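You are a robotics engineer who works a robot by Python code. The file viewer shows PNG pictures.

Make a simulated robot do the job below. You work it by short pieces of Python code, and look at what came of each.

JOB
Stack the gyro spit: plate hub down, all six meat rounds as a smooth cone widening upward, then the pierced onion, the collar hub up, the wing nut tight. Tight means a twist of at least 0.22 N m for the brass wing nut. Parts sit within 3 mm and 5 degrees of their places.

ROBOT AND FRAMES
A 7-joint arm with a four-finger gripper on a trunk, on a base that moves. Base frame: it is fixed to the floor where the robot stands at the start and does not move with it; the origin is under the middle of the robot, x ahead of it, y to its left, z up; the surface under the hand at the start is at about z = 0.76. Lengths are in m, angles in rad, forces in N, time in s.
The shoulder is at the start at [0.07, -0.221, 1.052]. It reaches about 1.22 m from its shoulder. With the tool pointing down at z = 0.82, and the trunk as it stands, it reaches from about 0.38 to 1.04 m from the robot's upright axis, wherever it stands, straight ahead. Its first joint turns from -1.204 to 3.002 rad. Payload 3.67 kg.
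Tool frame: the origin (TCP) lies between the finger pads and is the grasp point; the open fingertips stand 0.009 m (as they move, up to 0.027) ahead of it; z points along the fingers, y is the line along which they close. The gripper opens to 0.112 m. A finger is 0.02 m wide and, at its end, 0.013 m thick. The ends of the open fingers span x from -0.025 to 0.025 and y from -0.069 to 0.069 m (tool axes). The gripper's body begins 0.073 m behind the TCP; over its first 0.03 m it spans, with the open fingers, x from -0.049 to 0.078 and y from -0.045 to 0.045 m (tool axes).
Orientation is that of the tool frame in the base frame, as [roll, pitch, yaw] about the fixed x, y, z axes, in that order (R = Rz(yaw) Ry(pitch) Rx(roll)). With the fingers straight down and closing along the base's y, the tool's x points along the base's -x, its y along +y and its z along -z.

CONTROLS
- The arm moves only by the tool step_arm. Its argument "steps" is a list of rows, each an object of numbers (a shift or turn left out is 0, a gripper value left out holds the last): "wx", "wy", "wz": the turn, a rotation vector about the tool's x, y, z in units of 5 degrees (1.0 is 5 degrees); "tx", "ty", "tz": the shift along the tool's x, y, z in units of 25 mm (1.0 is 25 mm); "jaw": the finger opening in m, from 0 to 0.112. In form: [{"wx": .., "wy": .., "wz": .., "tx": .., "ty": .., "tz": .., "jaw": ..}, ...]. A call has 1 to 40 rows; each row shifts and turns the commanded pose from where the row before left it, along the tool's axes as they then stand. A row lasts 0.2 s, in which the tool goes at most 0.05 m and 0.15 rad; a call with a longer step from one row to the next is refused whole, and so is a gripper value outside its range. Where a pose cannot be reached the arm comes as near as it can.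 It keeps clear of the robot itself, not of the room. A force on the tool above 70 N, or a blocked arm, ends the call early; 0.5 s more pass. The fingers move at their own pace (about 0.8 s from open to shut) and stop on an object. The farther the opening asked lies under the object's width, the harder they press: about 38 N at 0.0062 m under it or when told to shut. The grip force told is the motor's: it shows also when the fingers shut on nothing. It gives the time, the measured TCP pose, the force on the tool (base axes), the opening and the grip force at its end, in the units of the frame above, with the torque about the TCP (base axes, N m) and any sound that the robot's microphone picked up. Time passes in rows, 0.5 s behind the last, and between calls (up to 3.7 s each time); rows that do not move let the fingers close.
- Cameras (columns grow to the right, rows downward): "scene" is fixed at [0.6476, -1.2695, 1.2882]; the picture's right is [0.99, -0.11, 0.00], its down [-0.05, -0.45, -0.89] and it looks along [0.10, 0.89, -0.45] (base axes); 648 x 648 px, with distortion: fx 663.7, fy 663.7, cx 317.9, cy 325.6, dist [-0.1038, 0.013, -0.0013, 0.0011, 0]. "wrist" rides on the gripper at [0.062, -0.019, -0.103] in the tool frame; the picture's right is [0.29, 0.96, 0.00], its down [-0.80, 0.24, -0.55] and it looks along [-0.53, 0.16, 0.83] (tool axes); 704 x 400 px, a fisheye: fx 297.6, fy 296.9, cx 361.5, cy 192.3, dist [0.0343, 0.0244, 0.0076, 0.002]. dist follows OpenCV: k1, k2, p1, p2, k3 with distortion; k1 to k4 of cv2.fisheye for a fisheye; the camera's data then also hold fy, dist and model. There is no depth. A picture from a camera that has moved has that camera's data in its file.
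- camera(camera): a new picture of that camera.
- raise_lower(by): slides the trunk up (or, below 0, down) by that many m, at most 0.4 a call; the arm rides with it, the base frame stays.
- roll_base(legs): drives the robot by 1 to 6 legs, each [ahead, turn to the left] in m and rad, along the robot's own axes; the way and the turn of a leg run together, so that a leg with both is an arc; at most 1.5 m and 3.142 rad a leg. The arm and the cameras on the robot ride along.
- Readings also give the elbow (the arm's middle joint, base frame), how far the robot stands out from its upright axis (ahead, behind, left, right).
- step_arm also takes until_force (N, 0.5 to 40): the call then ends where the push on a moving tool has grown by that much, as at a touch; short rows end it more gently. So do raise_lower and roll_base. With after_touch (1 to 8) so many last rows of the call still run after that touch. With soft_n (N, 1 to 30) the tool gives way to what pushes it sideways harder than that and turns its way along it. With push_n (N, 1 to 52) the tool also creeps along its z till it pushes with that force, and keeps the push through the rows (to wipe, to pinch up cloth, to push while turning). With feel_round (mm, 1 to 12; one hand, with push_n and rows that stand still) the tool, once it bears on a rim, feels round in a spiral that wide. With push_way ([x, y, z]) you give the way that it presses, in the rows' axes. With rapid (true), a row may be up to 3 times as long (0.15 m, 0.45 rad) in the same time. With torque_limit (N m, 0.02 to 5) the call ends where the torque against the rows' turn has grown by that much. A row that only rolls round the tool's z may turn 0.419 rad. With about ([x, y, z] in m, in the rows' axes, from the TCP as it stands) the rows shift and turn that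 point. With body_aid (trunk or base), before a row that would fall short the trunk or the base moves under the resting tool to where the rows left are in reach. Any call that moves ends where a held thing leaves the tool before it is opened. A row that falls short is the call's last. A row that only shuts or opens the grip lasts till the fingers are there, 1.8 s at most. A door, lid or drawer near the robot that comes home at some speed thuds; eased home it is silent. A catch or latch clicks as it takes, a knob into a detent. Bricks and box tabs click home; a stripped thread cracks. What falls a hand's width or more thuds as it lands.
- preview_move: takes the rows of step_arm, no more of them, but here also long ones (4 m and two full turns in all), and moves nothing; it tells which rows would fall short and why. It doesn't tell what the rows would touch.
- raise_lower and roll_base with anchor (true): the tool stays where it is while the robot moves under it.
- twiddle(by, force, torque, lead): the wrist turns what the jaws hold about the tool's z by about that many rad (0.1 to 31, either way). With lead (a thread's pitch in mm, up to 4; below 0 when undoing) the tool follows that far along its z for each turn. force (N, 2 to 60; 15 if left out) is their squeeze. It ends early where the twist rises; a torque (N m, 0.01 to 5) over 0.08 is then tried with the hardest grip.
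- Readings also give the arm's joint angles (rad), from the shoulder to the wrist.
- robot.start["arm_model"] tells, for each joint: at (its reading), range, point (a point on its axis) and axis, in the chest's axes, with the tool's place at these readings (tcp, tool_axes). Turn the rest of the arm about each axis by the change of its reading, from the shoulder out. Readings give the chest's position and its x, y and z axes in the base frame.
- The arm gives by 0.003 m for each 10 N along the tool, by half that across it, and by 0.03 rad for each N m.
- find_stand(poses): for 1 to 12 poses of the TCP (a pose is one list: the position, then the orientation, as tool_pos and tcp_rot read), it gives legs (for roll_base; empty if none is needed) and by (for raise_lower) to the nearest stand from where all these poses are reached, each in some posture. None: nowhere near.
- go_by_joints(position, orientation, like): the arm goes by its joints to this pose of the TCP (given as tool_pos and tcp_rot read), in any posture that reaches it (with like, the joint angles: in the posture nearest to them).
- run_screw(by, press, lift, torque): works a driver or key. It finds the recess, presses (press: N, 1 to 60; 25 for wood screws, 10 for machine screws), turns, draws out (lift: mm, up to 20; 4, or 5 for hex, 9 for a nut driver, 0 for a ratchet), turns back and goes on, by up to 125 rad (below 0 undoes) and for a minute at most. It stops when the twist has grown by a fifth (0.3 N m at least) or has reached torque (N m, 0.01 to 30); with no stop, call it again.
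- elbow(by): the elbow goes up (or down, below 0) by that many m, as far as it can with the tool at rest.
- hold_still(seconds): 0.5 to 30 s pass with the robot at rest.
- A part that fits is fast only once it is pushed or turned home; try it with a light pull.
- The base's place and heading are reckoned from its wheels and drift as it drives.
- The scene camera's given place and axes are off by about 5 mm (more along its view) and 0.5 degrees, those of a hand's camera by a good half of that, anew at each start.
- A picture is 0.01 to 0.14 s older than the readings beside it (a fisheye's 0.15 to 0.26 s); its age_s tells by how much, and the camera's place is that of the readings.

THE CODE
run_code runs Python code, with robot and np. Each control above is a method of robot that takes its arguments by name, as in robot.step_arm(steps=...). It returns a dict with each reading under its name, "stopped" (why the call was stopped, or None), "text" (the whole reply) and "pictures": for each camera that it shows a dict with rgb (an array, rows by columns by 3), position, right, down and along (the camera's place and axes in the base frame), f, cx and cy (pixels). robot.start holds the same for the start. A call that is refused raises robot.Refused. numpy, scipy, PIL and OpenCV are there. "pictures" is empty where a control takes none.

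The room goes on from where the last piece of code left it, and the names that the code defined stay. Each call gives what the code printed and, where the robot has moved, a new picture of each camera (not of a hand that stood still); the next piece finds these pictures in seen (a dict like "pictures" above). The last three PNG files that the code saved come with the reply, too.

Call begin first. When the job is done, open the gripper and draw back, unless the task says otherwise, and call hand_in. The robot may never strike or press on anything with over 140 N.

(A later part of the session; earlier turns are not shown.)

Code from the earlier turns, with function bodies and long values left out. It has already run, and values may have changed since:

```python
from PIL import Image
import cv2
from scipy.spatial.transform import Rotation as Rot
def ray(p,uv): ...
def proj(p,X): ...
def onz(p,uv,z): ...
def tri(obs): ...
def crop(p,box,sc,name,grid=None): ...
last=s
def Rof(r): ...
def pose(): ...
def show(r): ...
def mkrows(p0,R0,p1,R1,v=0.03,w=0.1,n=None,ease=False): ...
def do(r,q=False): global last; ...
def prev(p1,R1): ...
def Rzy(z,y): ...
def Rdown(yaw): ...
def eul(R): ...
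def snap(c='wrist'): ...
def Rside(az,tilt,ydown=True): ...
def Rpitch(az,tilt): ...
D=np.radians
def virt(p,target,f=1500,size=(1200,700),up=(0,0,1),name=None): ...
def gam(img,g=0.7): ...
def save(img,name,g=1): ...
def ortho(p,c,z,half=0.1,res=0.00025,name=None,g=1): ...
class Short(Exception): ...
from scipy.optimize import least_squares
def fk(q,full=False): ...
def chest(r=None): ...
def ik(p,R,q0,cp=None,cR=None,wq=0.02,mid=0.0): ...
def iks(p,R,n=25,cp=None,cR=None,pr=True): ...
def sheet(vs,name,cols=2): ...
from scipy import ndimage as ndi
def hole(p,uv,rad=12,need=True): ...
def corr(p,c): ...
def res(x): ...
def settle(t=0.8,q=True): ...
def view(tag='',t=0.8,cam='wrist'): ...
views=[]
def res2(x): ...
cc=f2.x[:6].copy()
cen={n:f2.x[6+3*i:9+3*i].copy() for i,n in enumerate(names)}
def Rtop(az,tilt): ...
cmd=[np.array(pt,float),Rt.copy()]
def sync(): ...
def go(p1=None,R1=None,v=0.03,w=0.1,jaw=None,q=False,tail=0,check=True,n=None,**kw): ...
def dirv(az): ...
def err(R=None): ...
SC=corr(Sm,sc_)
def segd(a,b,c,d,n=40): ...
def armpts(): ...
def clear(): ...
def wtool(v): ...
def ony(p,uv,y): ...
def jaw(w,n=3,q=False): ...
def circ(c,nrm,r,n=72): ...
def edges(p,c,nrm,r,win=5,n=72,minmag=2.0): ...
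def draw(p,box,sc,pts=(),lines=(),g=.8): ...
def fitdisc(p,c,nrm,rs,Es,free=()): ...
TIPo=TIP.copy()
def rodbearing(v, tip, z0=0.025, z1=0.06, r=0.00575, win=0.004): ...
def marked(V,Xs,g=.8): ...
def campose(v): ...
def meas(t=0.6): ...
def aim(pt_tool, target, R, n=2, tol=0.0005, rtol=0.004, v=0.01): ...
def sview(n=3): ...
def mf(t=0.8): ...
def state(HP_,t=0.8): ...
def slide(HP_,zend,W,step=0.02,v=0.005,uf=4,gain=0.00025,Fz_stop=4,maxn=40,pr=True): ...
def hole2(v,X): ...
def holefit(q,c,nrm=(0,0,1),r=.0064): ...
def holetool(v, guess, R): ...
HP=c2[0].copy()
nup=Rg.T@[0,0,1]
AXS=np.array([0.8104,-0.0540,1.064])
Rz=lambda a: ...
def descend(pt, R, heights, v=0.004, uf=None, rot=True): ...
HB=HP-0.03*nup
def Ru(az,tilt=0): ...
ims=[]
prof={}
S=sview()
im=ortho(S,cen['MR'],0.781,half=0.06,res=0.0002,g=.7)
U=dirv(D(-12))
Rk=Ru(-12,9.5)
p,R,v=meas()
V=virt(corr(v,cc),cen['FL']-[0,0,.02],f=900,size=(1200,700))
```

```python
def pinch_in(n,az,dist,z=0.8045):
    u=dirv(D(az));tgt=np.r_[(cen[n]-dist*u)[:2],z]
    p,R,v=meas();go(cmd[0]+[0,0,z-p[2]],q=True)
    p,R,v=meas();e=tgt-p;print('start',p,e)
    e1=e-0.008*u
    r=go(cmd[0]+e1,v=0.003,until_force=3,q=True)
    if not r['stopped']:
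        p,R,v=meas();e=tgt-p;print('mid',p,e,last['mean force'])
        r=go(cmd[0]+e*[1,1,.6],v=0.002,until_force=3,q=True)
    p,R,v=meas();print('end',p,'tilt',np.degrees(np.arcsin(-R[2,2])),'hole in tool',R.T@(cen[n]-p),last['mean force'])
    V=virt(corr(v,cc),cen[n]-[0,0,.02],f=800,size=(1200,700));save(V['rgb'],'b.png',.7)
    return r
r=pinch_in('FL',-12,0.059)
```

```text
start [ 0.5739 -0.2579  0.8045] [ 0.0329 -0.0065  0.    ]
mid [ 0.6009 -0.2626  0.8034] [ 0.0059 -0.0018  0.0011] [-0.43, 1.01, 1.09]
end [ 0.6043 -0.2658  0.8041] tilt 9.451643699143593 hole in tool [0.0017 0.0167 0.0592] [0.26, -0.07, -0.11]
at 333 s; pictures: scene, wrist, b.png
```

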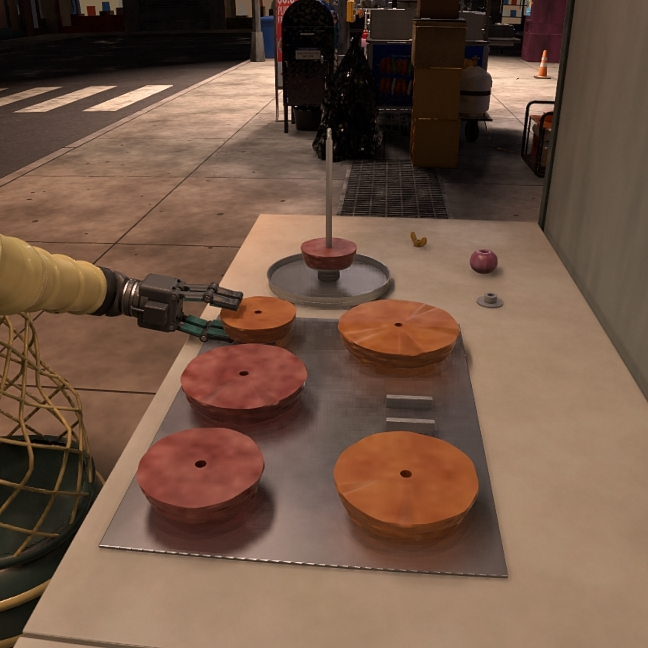

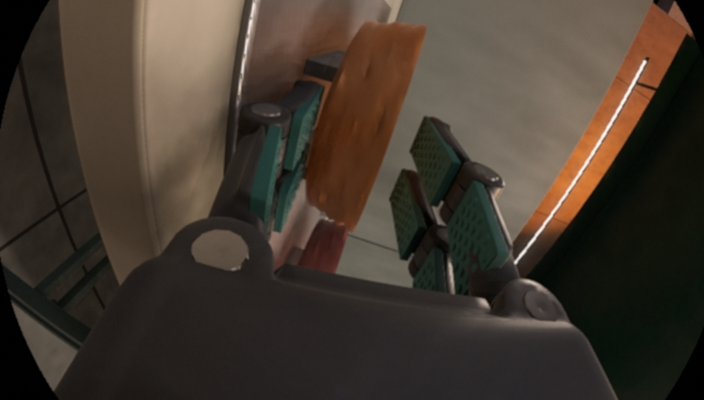

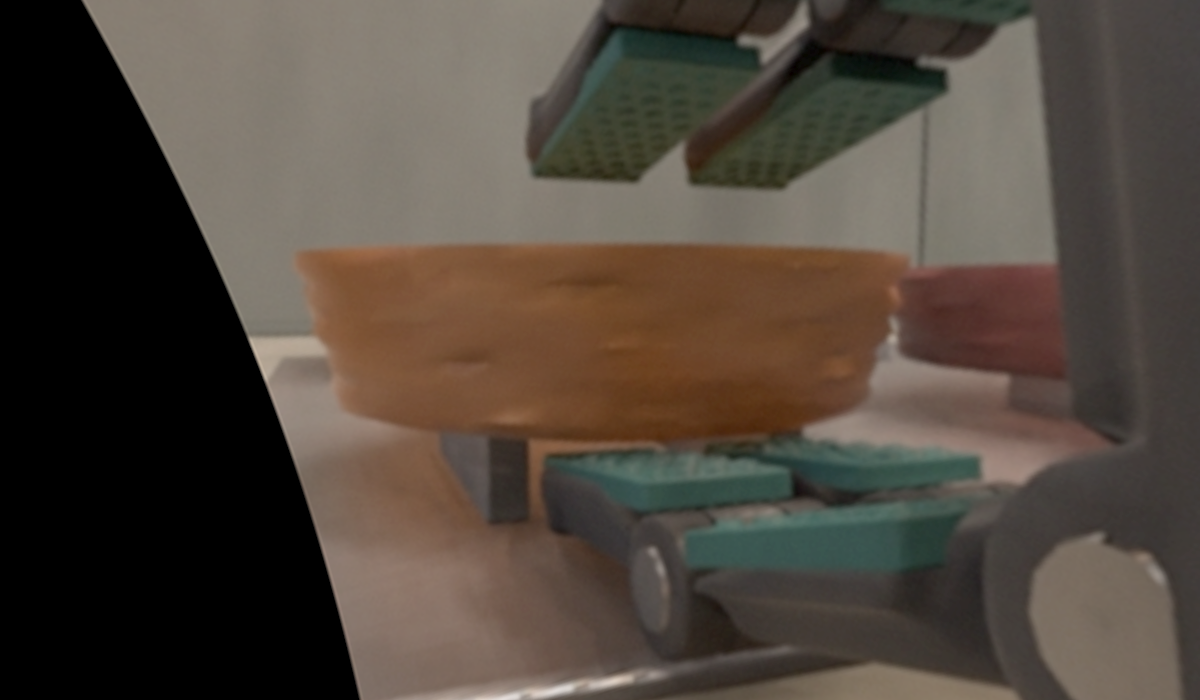

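```python
def pinch_close(n,az,tilt=4.0,fwd=0.002):
    K=np.array([0,-0.037,-0.0225]);p,R,v0=meas()
    dR=Ru(az,tilt)@R.T;R1=dR@cmd[1]
    go(cmd[0]+cmd[1]@K-R1@K+fwd*dirv(D(az))+[0,0,0.0003],R1,n=4,q=True)
    p,R,v1=meas();print('flat',p,'tilt',np.degrees(np.arcsin(-R[2,2])),'hole',R.T@(cen[n]-p),last['mean force'])
    jaw(0.038,1,q=True);print(last['width'],last['force'],last['torque'])
    jaw(0.018,3,q=True)
    p,R,v2=meas();print('shut',p,last['width'],last['grasp_force'],last['mean force'],last['torque'])
    go(cmd[0]+[0,0,0.025],v=0.004,q=True)
    p,R,v3=meas();print('up',p,last['width'],last['grasp_force'],last['mean force'],last['torque'])
    return v0,v1,v2,v3
def handview(v,f=800,size=(1000,400),tz=0.06): return virt(wtool(v),[0,0,tz],f=f,size=size,up=(0,1,0))
pv=pinch_close('FL',-12)
sheet([gam(handview(x)['rgb'],.7) for x in pv[1:]],'b.png',1)
```

```text
flat [ 0.6044 -0.265   0.8072] tilt 4.011322410524495 hole [0.0014 0.0079 0.0608] [-0.31, -0.21, -1.19]
0.0386 [-1.4, 0.3, -1.6] [0.07, 0.05, 0.0]
shut [ 0.604  -0.2652  0.8065] 0.03 37.9 [-0.3, -0.32, -0.33] [0.04, 0.23, 0.03]
up [ 0.604  -0.2642  0.8333] 0.03 37.9 [0.37, 0.23, -3.45] [0.04, 0.24, 0.0]
at 341 s; pictures: scene, wrist, b.png
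```

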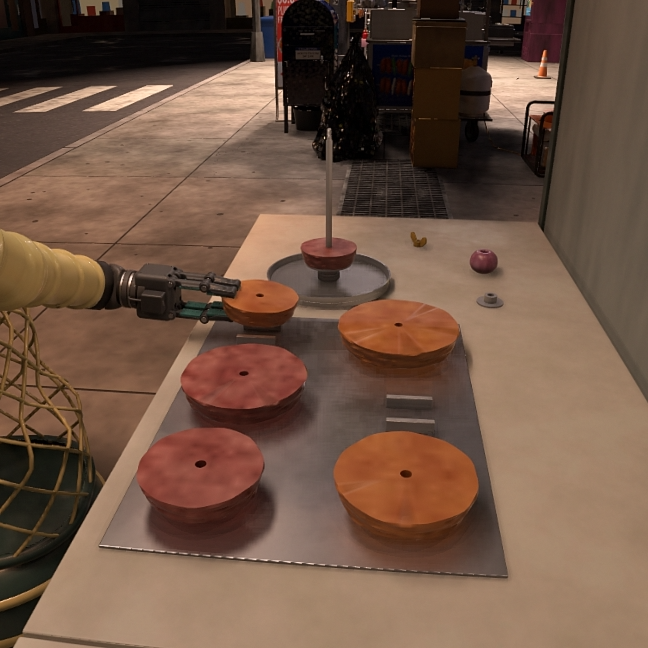

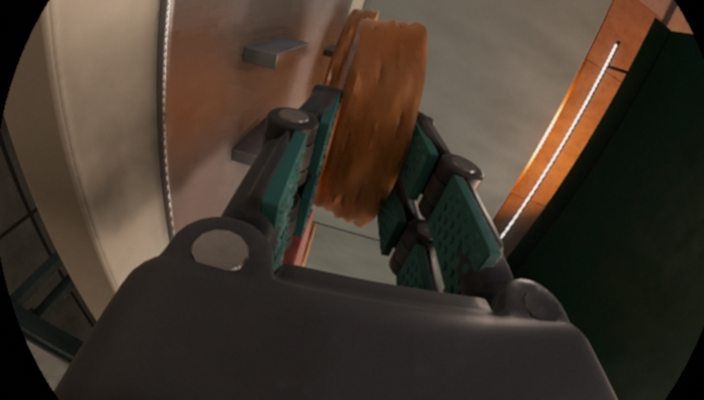

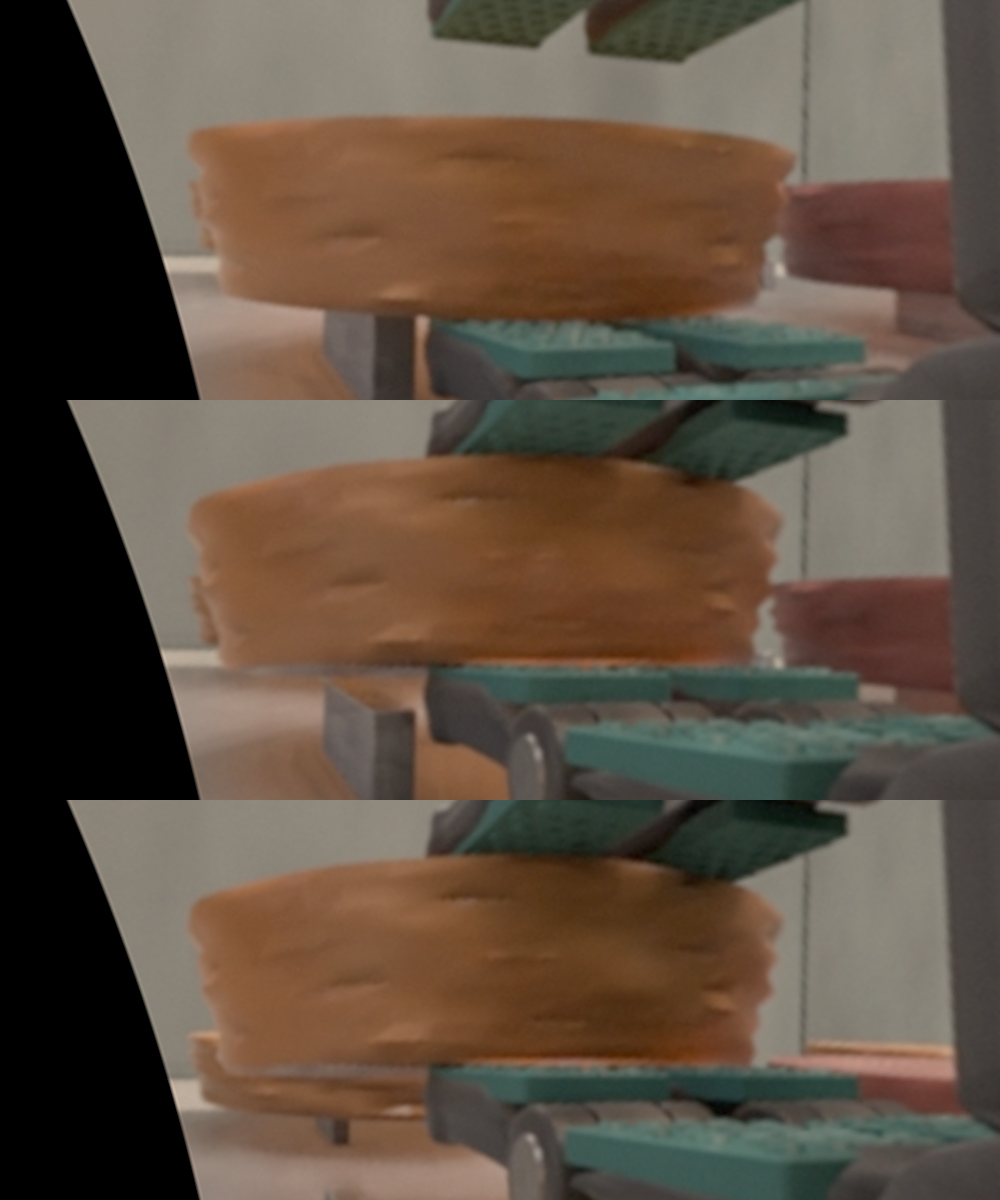

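```python
RT={'MR':.055,'FL':.063,'NL':.071,'NR':.079,'ML':.087,'FR':.095}
OFF=np.array([0.0001,0.0014,0])   # present frame minus the frame the scene camera was fitted in
def scn(S):
    q=dict(S);q['position']=S['position']+OFF;return q
def basis(t,K=10): return np.c_[np.ones(len(t)),np.concatenate([np.c_[np.cos(k*t),np.sin(k*t)] for k in range(1,K+1)],1)]
def edgesP(p,Pw,cw,win,minmag=1.5):
    P=proj(p,Pw);T=np.roll(P,-1,0)-np.roll(P,1,0);N=np.c_[T[:,1],-T[:,0]];N/=np.linalg.norm(N,axis=1)[:,None]
    img=ndi.gaussian_filter(p['rgb'].astype(float),(0.5,0.5,0));out=[];t=np.arange(-win,win+.01,.125)
    for a,d in zip(P,N):
        S=a+t[:,None]*d;val=np.stack([ndi.map_coordinates(img[...,k],[S[:,1],S[:,0]],order=1) for k in range(3)],1)
        g=ndi.gaussian_filter1d(np.linalg.norm(np.gradient(val,.125,axis=0),axis=1),4);i=g.argmax()
        if 2<i<len(t)-3 and g[i]>minmag: out.append(S[i])
    return np.array(out)
TH=np.linspace(0,2*np.pi,160,endpoint=False)
def rim(n,c,Rr): return c+(np.c_[np.cos(TH),np.sin(TH),0*TH]*(basis(TH)@OUT[n])[:,None])@Rr.T
OUT={};q=scn(SC);ims=[]
for n in ['FL','NL','NR','ML','FR']:
    OUT[n]=np.r_[RT[n],np.zeros(20)];c=holefit(q,cen[n])[0]
    for win in (3,2):
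        E=edgesP(q,rim(n,c,np.eye(3)),c,win);P=onz(q,E,c[2])-c;t=np.arctan2(P[:,1],P[:,0]);r=np.linalg.norm(P,axis=1)
        OUT[n]=least_squares(lambda x:np.r_[(basis(t)@x-r)*1000,x[1:]*300],OUT[n],loss='soft_l1',f_scale=.3,x_scale=.001).x
    rr=basis(TH)@OUT[n];print(n,(c-cen[n])*1000,rr.min(),rr.mean(),rr.max())
    u=proj(q,c).astype(int);ims.append(draw(q,(u[0]-80,u[1]-55,u[0]+80,u[1]+55),4,[E],[proj(q,rim(n,c,np.eye(3)))]))
sheet(ims,'a.png',2)
def heldfit(n,az_pick,HP0,nshot=3,name='b.png'):
    p,R,v=meas();S=scn(sview(nshot));R0=Ru(az_pick,0).T   # round's axes in the tool frame
    x=np.r_[HP0,0,0]
    def un(x): return p+R@x[:3],R@Rot.from_rotvec([x[3],0,x[4]]).as_matrix()@R0
    for win in (5,3,2):
        c,Rr=un(x);h=holefit(S,c,Rr[:,2])[0];hu=proj(S,h);
        E=edgesP(S,rim(n,h,Rr),h,win);d=ray(S,E)
        def rr(x):
            c,Rr=un(x);nn=Rr[:,2];X=S['position']+d*(((c-S['position'])@nn)/(d@nn))[:,None];L=(X-c)@Rr
            keep=1.0*~((((X-p)@R)[:,2]<0.04)&(np.abs(((X-p)@R)[:,0])<0.05))
            e=(np.linalg.norm(L,axis=1)-basis(np.arctan2(L[:,1],L[:,0]))@OUT[n])*1000*keep
            return np.r_[np.sign(e)*np.sqrt(np.log1p((e/.4)**2))*.6,(proj(S,c)-hu)/0.1,(x[1]-(0.015-0.04*x[3]))/0.0003]
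        x=least_squares(rr,x,x_scale=[.001]*3+[.01]*2).x
    c,Rr=un(x);u=proj(S,c).astype(int)
    print('hole in tool',x[:3]*1000,'droop/roll deg',np.degrees(x[3:]),'normal',Rr[:,2])
    im=draw(S,(u[0]-150,u[1]-90,u[0]+130,u[1]+90),3,[E,hu],[proj(S,rim(n,c,Rr))])
    return x,im
HP0=np.array([0.0014,0.015,0.062])
go([0.60,-0.30,0.93],Ru(-12,0),v=0.02,q=True)
go([0.70,-0.66,0.95],Ru(-10,0),v=0.025,q=True);clear()
x1,i1=heldfit('FL',-12,HP0)
go([0.76,-0.72,0.95],Ru(25,0),v=0.025,q=True);clear()
x2,i2=heldfit('FL',-12,x1[:3])
sheet([i1,i2],'b.png')
```

```text
FL [-0.4659 -0.2664  0.    ] 0.06145498691152808 0.06286783695904496 0.0638945866631315
NL [-0.0311 -0.3112  0.    ] 0.06981492296340432 0.07113552992081401 0.07316084183306361
NR [0.4048 0.5577 0.    ] 0.07781563377125282 0.07911367656944675 0.08033527538796809
ML [-0.0249  0.3961  0.    ] 0.08556661441043852 0.08711052863769195 0.0890951939865181
FR [-0.2936  0.4281  0.    ] 0.09343955106012825 0.09538463444136511 0.09837103213009729
  q [1.333, 1.525, 1.147, 1.876, -0.946, 0.843, 0.888] elb [ 0.1149 -0.7554  1.2382] wr [ 0.4793 -0.6227  0.9531] spit dist up/fore 0.798 0.658
hole in tool [ 1.1232 13.9487 64.1485] droop/roll deg [1.4746 0.0038] normal [ 0.0238 -0.0019  0.9997]
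  q [1.44, 1.445, 1.107, 1.431, -2.239, 0.724, 2.129] elb [ 0.1581 -0.7689  1.2191] wr [ 0.557  -0.8105  0.9529] spit dist up/fore 0.8 0.798
hole in tool [ 1.2806 13.812  64.6016] droop/roll deg [1.5798 0.2176] normal [0.0201 0.0182 0.9996]
at 351 s; pictures: scene, wrist, a.png, b.png
```

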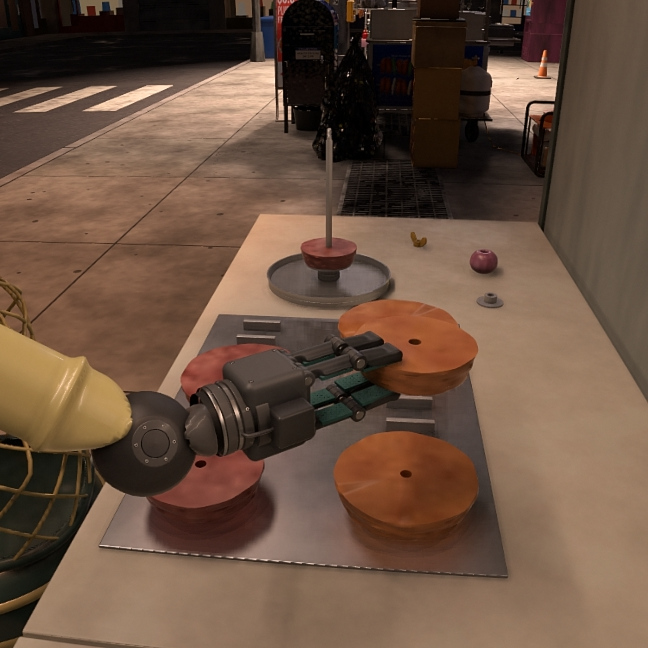

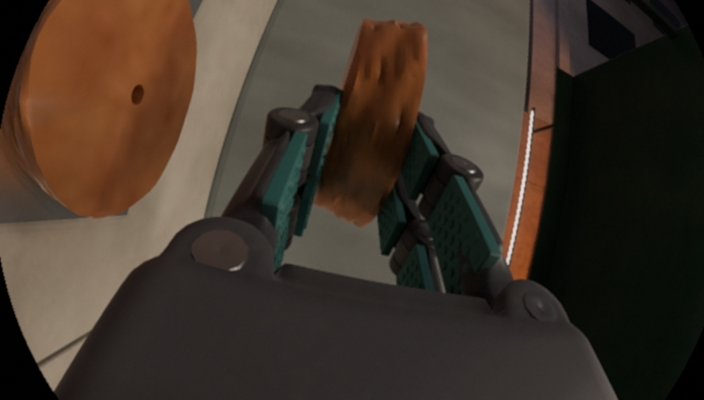

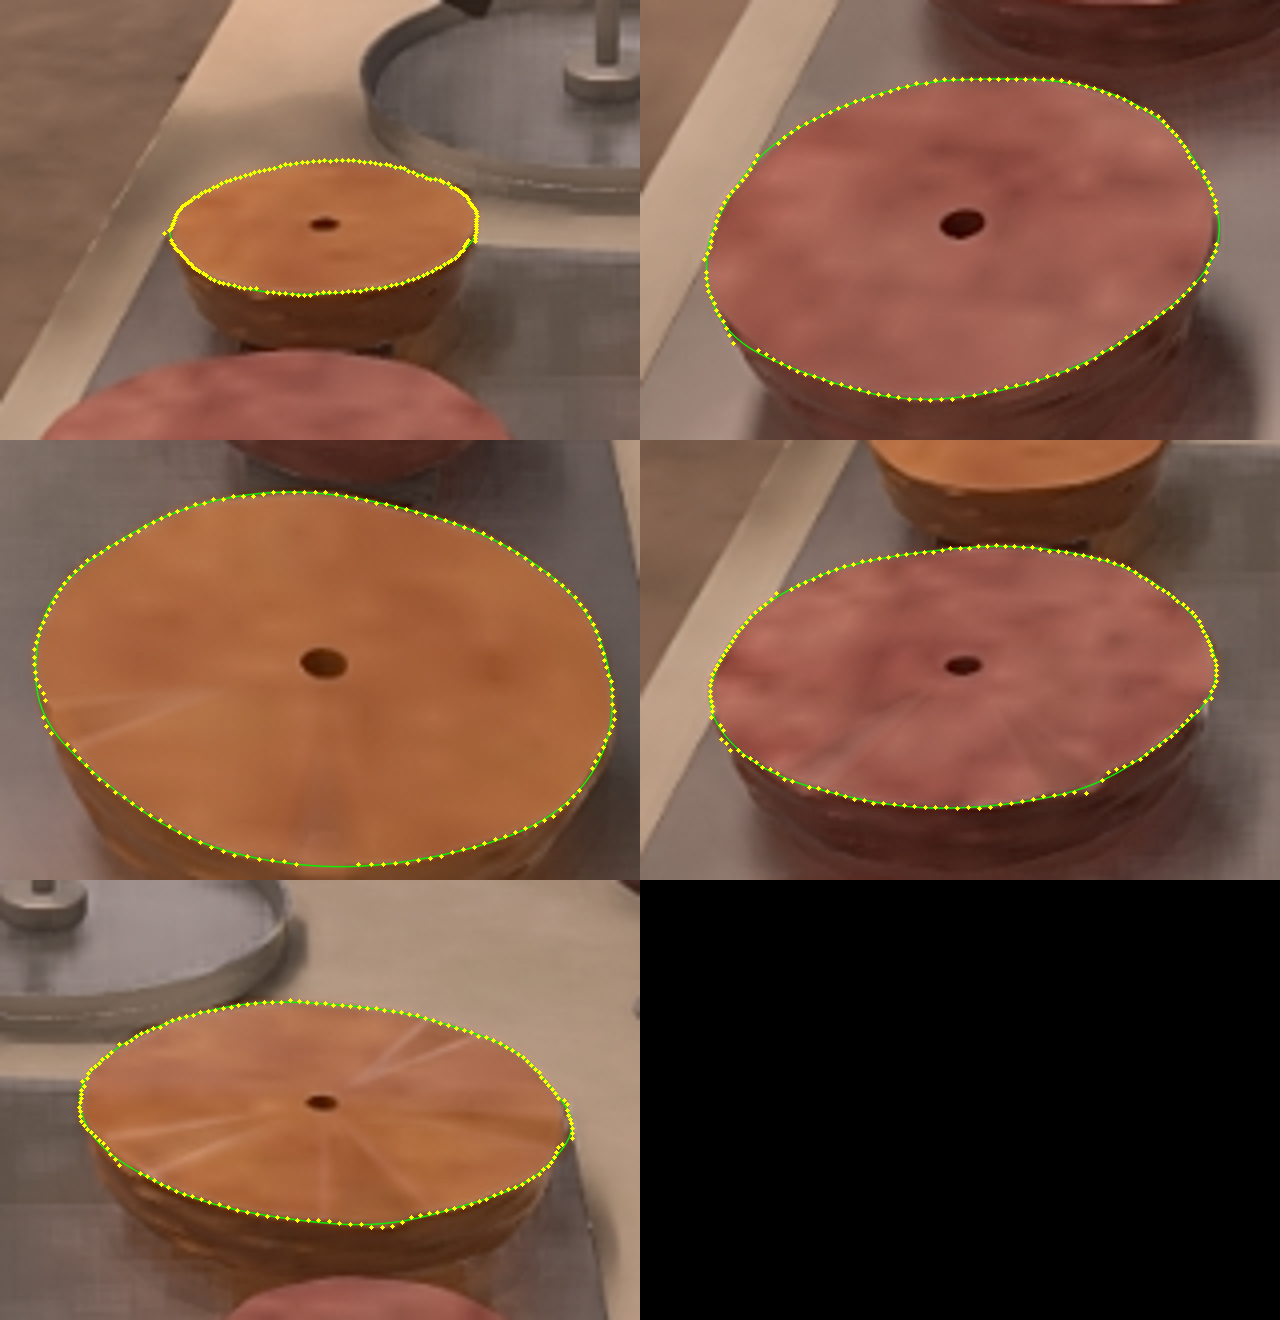

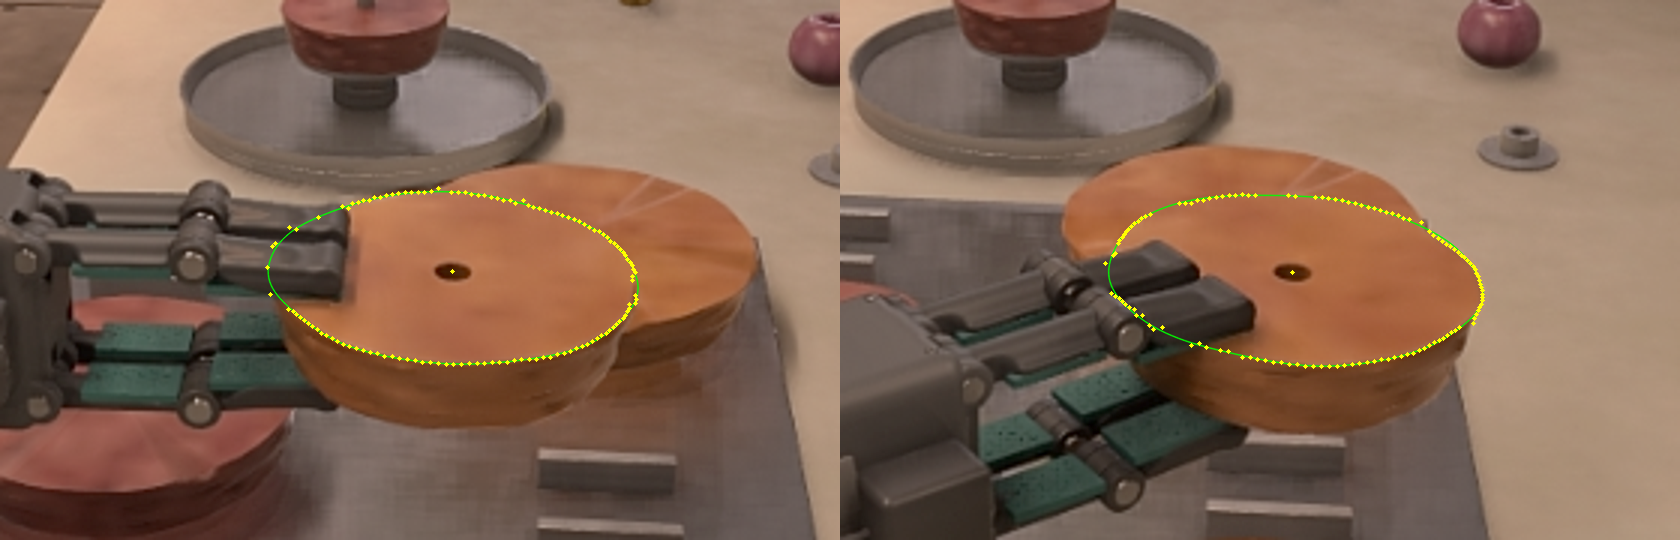

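```python
def setheld(xs):
    global HP,HB,nup,Rhand
    x=np.mean(xs,0);HP=x[:3].copy();Rhand=Rot.from_rotvec([x[3],0,x[4]]).as_matrix();nup=Rhand@[0,1,0];HB=HP-0.03*nup
def Rlev(az): return Ru(az,0)@Rhand.T
setheld([x1,x2]);print(HB,Rlev(20)@nup)
go([0.70,-0.62,1.0],Rlev(-10),v=0.025,q=True);clear()
go([0.72,-0.30,1.13],Rlev(5),v=0.025,q=True);clear()
Rs=Rlev(20)
go(AXS+[0,0,0.04]-Rs@HB,Rs,v=0.02,q=True);clear()
descend(HB,Rs,[0.027,0.016,0.005,None])
def spitcheck(name='a.png'):
    v=views[-1];p,R=pose();V=handview(v,f=900,size=(1000,500));tipt=R.T@(AXS-p)
    im=marked(V,[HB,HB-0.02*nup,HB-0.04*nup,HB-0.06*nup],.7)
    S=sview();V2=virt(S,TIPo+[0,0,.015],f=5000,size=(1000,400));im2=marked(V2,[TIPo,p+R@HP-OFF],.6)
    Image.fromarray(np.r_[im,im2]).save(name)
spitcheck()
```

```text
[ 0.0013 -0.0161  0.0636] [ 0. -0.  1.]
  q [1.41, 1.56, 1.154, 1.976, -0.855, 0.845, 0.768] elb [ 0.0993 -0.7534  1.2397] wr [ 0.4791 -0.5909  0.9927] spit dist up/fore 0.795 0.631
  q [1.6, 1.281, 1.206, 2.323, -0.429, 1.016, 0.309] elb [ 0.2449 -0.7083  1.2502] wr [ 0.4987 -0.3194  1.1236] spit dist up/fore 0.782 0.414
  q [1.539, 0.873, 1.23, 2.225, -0.429, 1.08, 0.321] elb [ 0.4231 -0.5972  1.2487] wr [ 0.5407 -0.1515  1.1102] spit dist up/fore 0.682 0.29
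  at [-2.4 -0.4 38.1] rot [4.3 3.4 8.3] F [0.0, 0.13, -3.55]
  at [ 1.1 -0.9 27.8] rot [-0.3 -0.7 -2.6] F [0.07, -0.05, -3.11]
  at [-0.3 -0.7 16.1] rot [-0.1 -0.6 -2.2] F [-0.09, -0.61, -3.4]
  at [0.2 1.1 5.5] rot [-0.4 -1.2 -2. ] F [-0.04, 0.21, -3.96]
at 367 s; pictures: scene, wrist, a.png
```

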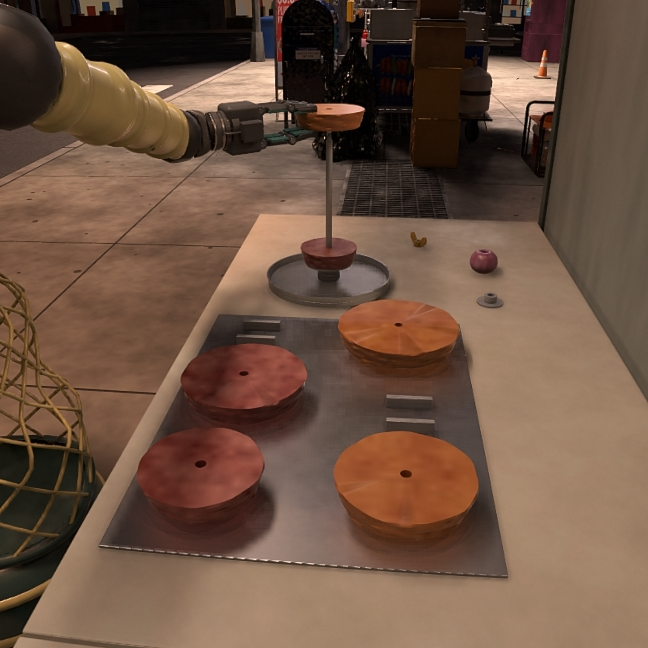

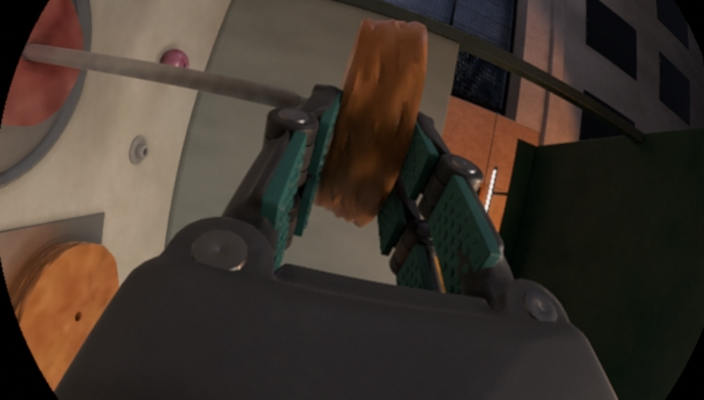

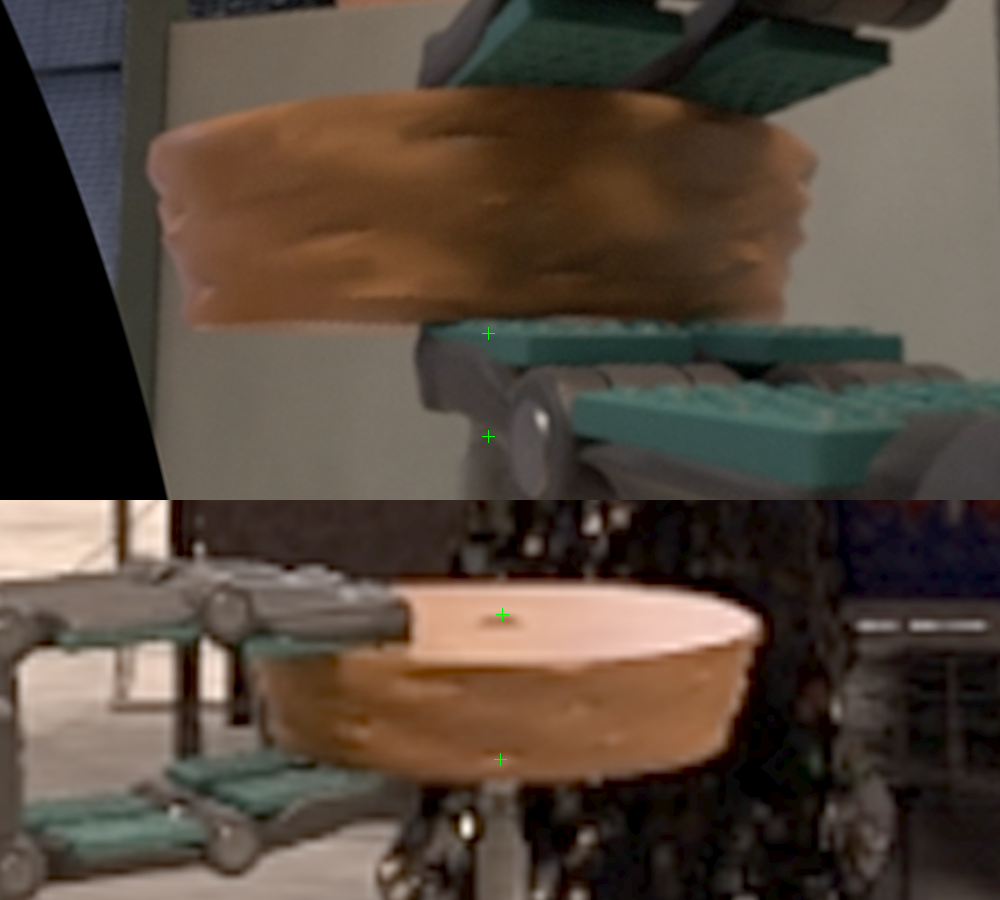

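```python
ok=descend(HB,Rs,[-0.004,-0.013,None],v=0.002,uf=3,rot=False)
if ok:
    r_=slide(HB,1.02,3.45,step=0.008,v=0.002,uf=5,maxn=10);print(r_)
    if r_=='there': print(slide(HB,0.862,3.45,uf=5));clear()
```

```text
at [0.3 1.1 5.6] rot [-0.4 -1.2 -2. ] F [-0.06, 0.1, -3.69]
  at [-0.2 -0.8 -4.9] rot [-1.  -1.  -1.7] F [-0.1, -0.1, -3.47]
  at [ -0.3  -0.2 -13.1] rot [-0.9 -1.  -1.4] F [0.26, -0.11, -3.56]
   [  -0.4    0.5 1043.9] F [ 0.12  0.19 -3.08] T [-0.06, 0.2, -0.01] elb 1.2211 
   [   1.6   -1.2 1036.4] F [ 0.12 -0.33 -3.69] T [-0.05, 0.23, 0.01] elb 1.2148 
   [   0.3    0.3 1028.4] F [ 1.67  0.64 -3.57] T [-0.12, 0.2, -0.02] elb 1.2055 STOP
   [   1.4    0.  1020.1] F [ 0.28  0.74 -3.89] T [-0.08, 0.22, 0.04] elb 1.206 
there
   [   0.6    0.1 1000.6] F [ 1.55  1.42 -3.2 ] T [-0.13, 0.25, 0.03] elb 1.1951 
   [  1.    0.  981.2] F [-1.19  0.91 -3.5 ] T [-0.11, 0.2, 0.08] elb 1.1864 
   [  0.5   0.5 959.2] F [ 0.46  0.56 -3.65] T [-0.08, 0.2, 0.01] elb 1.1751 
   [  0.5  -0.2 938.8] F [ 1.54  0.82 -3.01] T [-0.06, 0.21, 0.02] elb 1.1631 
   [  0.8  -0.6 919.8] F [-1.52  1.82 -4.04] T [-0.1, 0.21, 0.13] elb 1.1546 
   [  1.1   0.4 898.6] F [ 0.09 -0.11 -3.65] T [-0.06, 0.24, -0.03] elb 1.1425 
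   [  1.1  -0.1 879. ] F [-0.55 -0.39 -3.48] T [-0.08, 0.19, -0.01] elb 1.1286 
   [  1.3  -0.5 862.9] F [-0.41  0.13 -3.59] T [-0.11, 0.2, 0.01] elb 1.1173 
there
  q [1.222, 0.749, 1.129, 1.929, -0.846, 1.121, 0.583] elb [ 0.4362 -0.5499  1.121 ] wr [ 0.5437 -0.1525  0.8716] spit dist up/fore 0.623 0.284
at 393 s; pictures: scene, wrist
```

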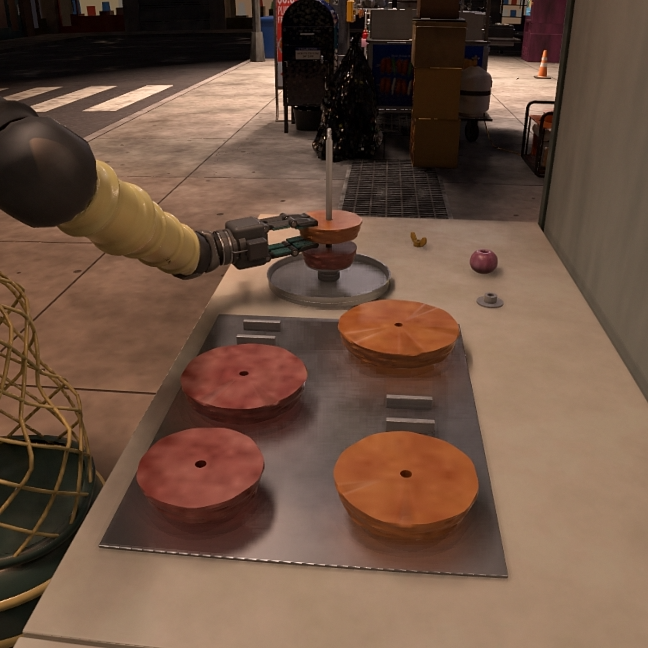

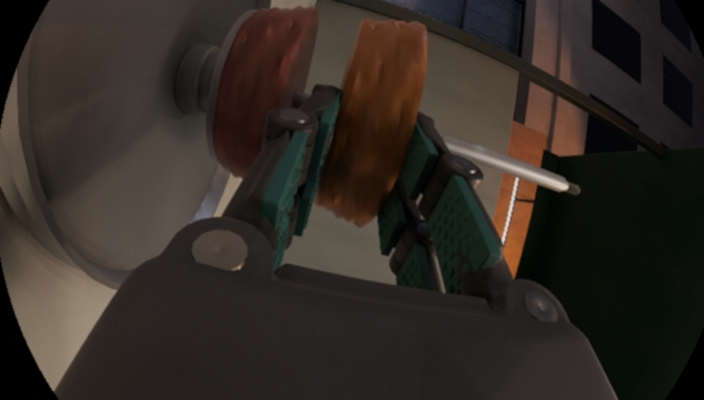

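```python
def touchdown(W,zlo):
    for i in range(4):
        p,R=pose();z0=(p+R@HB)[2]
        r=go(cmd[0]-[0,0,z0-zlo],v=0.0012,until_force=4,q=True);F=mf();p,R=pose();z=(p+R@HB)[2];print('touch',round(z,4),F,last['torque'])
        if not r['stopped'] or (i>0 and z0-z<0.001) or F[2]+W>1.5: break
        go(cmd[0]+np.r_[np.clip(F[:2]*.00025,-.001,.001),0],q=True)
    return z
z=touchdown(3.45,0.843)
go(cmd[0]+[0,0,0.0065],v=0.002,q=True);state(HB)
jaw(0.039,3);v=view();save(handview(v,f=800,size=(1000,600))['rgb'],'a.png',.7)
```

```text
t 394.5 pos [0.7521, -0.0765, 0.876] rot [1.544, 0.003, 1.921] F [-1.1, -0.7, -2.8] T [-0.08, 0.2, 0.02] w 0.03 g 37.7 stop stopped in row 3: the force on the tool changed by as much as was asked; the commanded pose now lies on the row's line, as far along as the tool got
   > joints allow a turn about the tool's z of: [3.491, -4.712]
   > stopped in row 3: the force on the tool changed by as much as was asked; the commanded pose now lies on the row's line, as far along as the tool got
touch 0.8616 [-0.38  0.   -3.42] [-0.06, 0.21, 0.04]
t 397.4 pos [0.752, -0.0773, 0.8722] rot [1.546, 0.003, 1.919] F [-1.1, -2.3, -3.5] T [-0.09, 0.23, -0.09] w 0.03 g 37.6 stop stopped in row 5: the force on the tool changed by as much as was asked; the commanded pose now lies on the row's line, as far along as the tool got
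   > joints allow a turn about the tool's z of: [3.491, -4.712]
   > stopped in row 5: the force on the tool changed by as much as was asked; the commanded pose now lies on the row's line, as far along as the tool got
touch 0.8578 [-1.56 -2.15 -4.02] [-0.15, 0.27, -0.08]
t 400.7 pos [0.7509, -0.0776, 0.8661] rot [1.544, 0.001, 1.921] F [0.0, 0.7, -2.5] T [-0.05, 0.22, 0.02] w 0.03 g 37.9 stop stopped in row 9: the force on the tool changed by as much as was asked; the commanded pose now lies on the row's line, as far along as the tool got
   > joints allow a turn about the tool's z of: [3.316, -4.712]
   > stopped in row 9: the force on the tool changed by as much as was asked; the commanded pose now lies on the row's line, as far along as the tool got
touch 0.8516 [-0.75  0.98 -2.48] [-0.03, 0.21, 0.02]
t 402.8 pos [0.7511, -0.0777, 0.8661] rot [1.544, 0.001, 1.922] F [-0.5, 0.1, -1.6] T [-0.07, 0.19, 0.02] w 0.03 g 38.2 stop stopped in row 3: the force on the tool changed by as much as was asked; the commanded pose now lies on the row's line, as far along as the tool got
   > joints allow a turn about the tool's z of: [3.491, -4.712]
   > stopped in row 3: the force on the tool changed by as much as was asked; the commanded pose now lies on the row's line, as far along as the tool got
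touch 0.8512 [-1.19 -0.25 -2.35] [-0.08, 0.23, 0.02]
  hole-tip mm [   1.2    0.5 -207.4] F [-0.74  0.6  -3.16] T [-0.07, 0.18, 0.05] w 0.03 cmd-p [-0.8 -1.   1.6]
t 406.9 pos [0.7513, -0.0764, 0.8694] rot [1.552, 0.0, 1.925] F [-1.3, 0.6, -6.8] T [-0.06, 0.25, 0.11] w 0.0395 g 3.4 stop None
   > mean force: [-0.57, 0.36, -4.89]
   > joints allow a turn about the tool's z of: [3.491, -4.712]
at 408 s; pictures: scene, wrist, a.png
```

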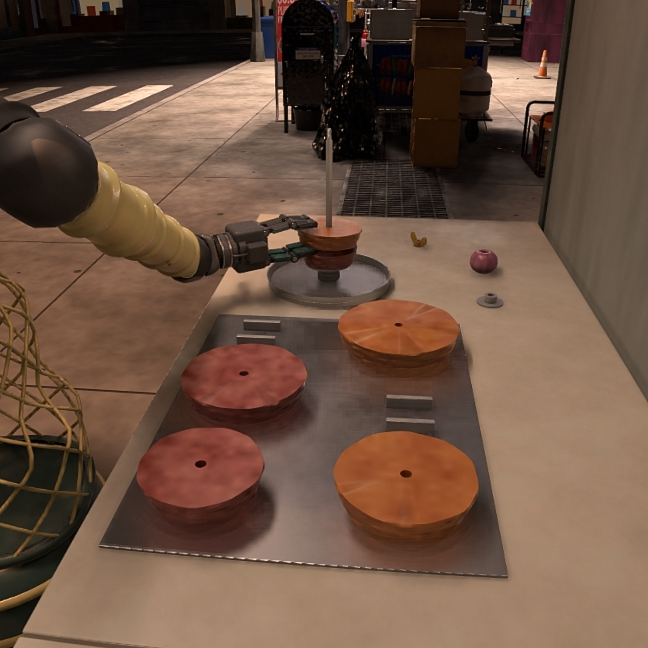

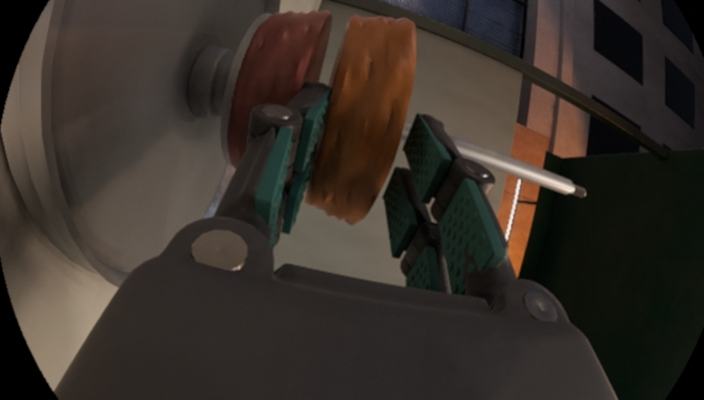

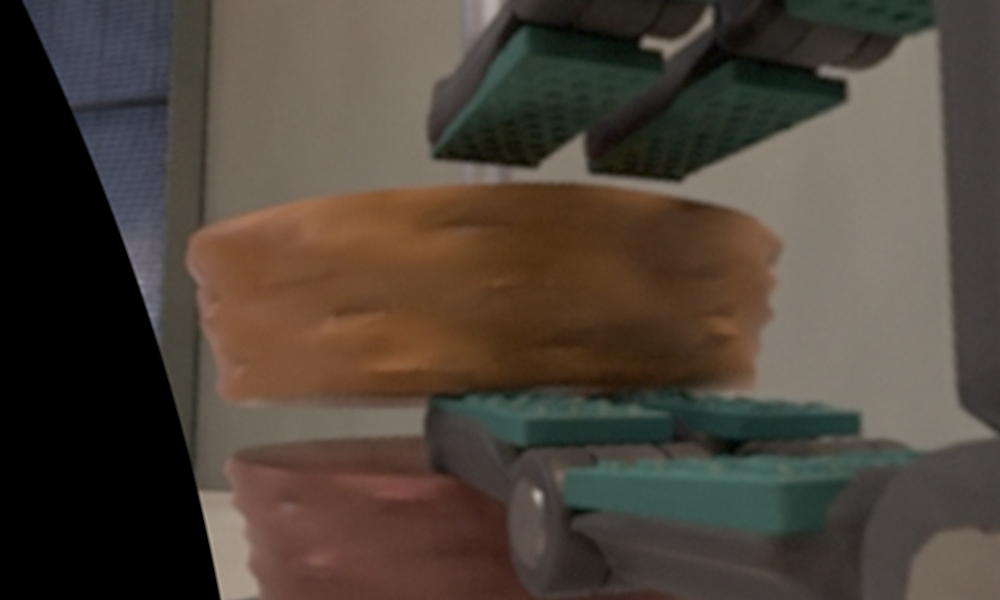

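```python
def pullout(az,dist=0.04,uf=7):
    u=dirv(D(az));p0=pose()[0]
    for i in range(8):
        r=go(cmd[0]-0.008*u,v=0.002,until_force=uf,q=True);p=pose()[0];print('  out',round((p0-p)@u*1000,1),'z',p[2],r['force'],r['torque'],[l for l in r['text'].split('\n') if 'sound' in l or 'heard' in l])
        if r['stopped'] or (p0-p)@u>dist: break
    return r
r=pullout(20,0.03)
v=view();save(handview(v,f=800,size=(1000,600))['rgb'],'a.png',.7)
```

```text
out 4.8 z 0.8709 [4.7, 0.2, -4.4] [0.0, 0.05, 0.0] []
  out 14.3 z 0.8698 [3.0, 0.2, -7.0] [-0.07, 0.13, -0.03] []
  out 24.1 z 0.8704 [-0.3, 0.4, -0.3] [0.02, -0.01, 0.02] []
  out 32.7 z 0.8707 [0.5, 0.5, 0.7] [0.0, -0.02, -0.01] []
at 414 s; pictures: scene, wrist, a.png
```

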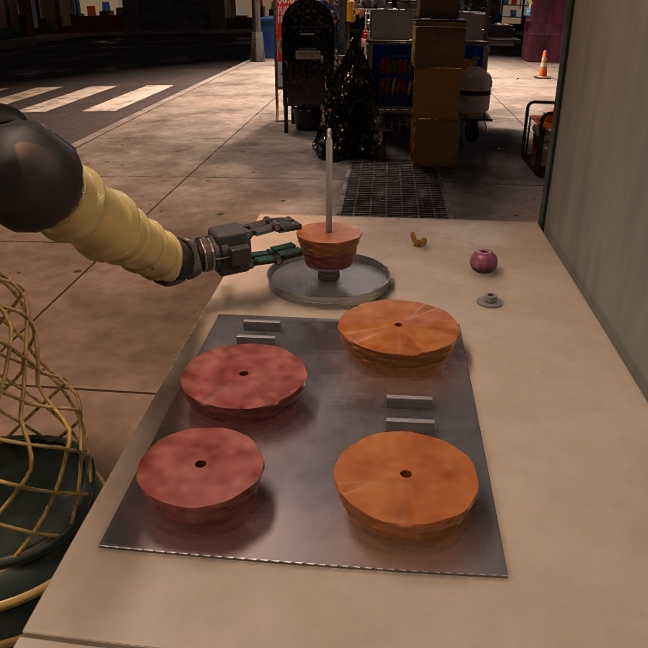

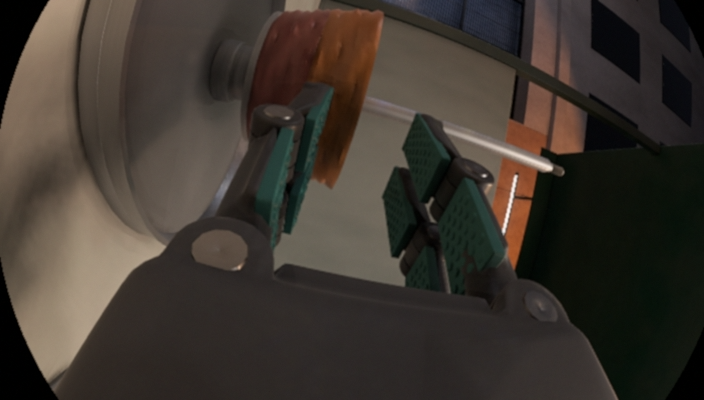

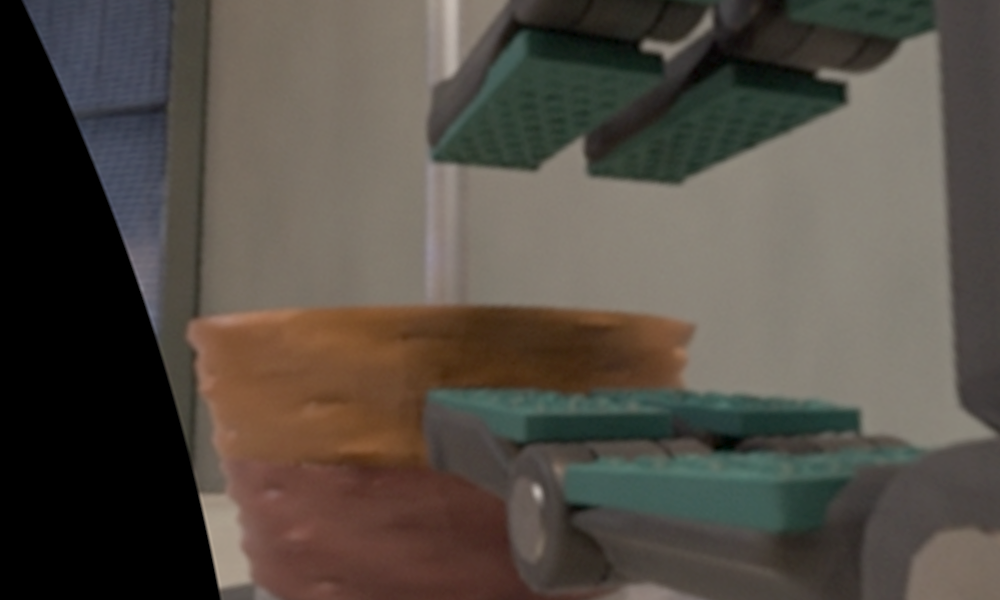

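```python
def spitmoved():
    S=sview();a=S['rgb'][120:200,315:345].astype(float).mean(2);b=SC['rgb'][120:200,315:345].astype(float).mean(2)
    def cx(im): 
        r=im[22:34].mean(0);r=np.clip(r-r.min()-0.2*np.ptp(r),0,None)[8:21];return (r*np.arange(13)).sum()/r.sum()
    print('spit px shift',round(cx(a)-cx(b),2));return S
go(cmd[0]-0.05*dirv(D(20))+[0,0,0.03],v=0.015,q=True)
S=spitmoved()
go([0.56,-0.45,0.93],Rk,q=True,jaw=0.047);clear()
def prepick(n,az,dist,R=None):
    u=dirv(D(az));R=Ru(az,9.5)
    go(np.r_[(cen[n]-(dist+0.005)*u)[:2],0.88],R,q=True);clear()
    p,Rm,v=meas();cmd[0],cmd[1]=p,Rm
    go(np.r_[(cen[n]-dist*u)[:2],0.812],R,v=0.012,q=True);clear()
    p,Rm,v=meas();print(p,np.degrees(np.arcsin(-Rm[2,2])),np.degrees(Rm[2,0]))
    go(cmd[0]+[0,0,0.8055-p[2]],v=0.002,until_force=3,q=True)
prepick('NL',-12,0.071+0.031+0.008)
r=pinch_in('NL',-12,0.0625)
```

```text
spit px shift 0.02
  q [1.292, 1.491, 0.99, 2.339, -0.707, 1.229, 0.534] elb [ 0.1261 -0.7372  1.2352] wr [ 0.3433 -0.4061  0.9615] spit dist up/fore 0.795 0.585
  q [1.232, 1.775, 0.934, 2.114, -1.103, 0.935, 0.939] elb [-0.0162 -0.7375  1.2804] wr [ 0.2594 -0.5948  0.9125] spit dist up/fore 0.795 0.772
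  q [1.213, 1.63, 0.827, 2.002, -1.122, 1.075, 1.021] elb [ 0.0503 -0.7422  1.2558] wr [ 0.2632 -0.5945  0.8501] spit dist up/fore 0.796 0.769
[ 0.4776 -0.6391  0.8106] 9.587144025690241 0.040788827562860015
start [ 0.4788 -0.6395  0.8052] [ 0.0457 -0.011  -0.0007]
mid [ 0.517  -0.6494  0.804 ] [ 0.0075 -0.0011  0.0005] [-0.16, 0.04, 0.06]
end [ 0.5253 -0.651   0.805 ] tilt 9.556253405631368 hole in tool [0.0003 0.0161 0.0597] [-0.33, 0.29, 0.34]
at 432 s; pictures: scene, wrist, b.png
```

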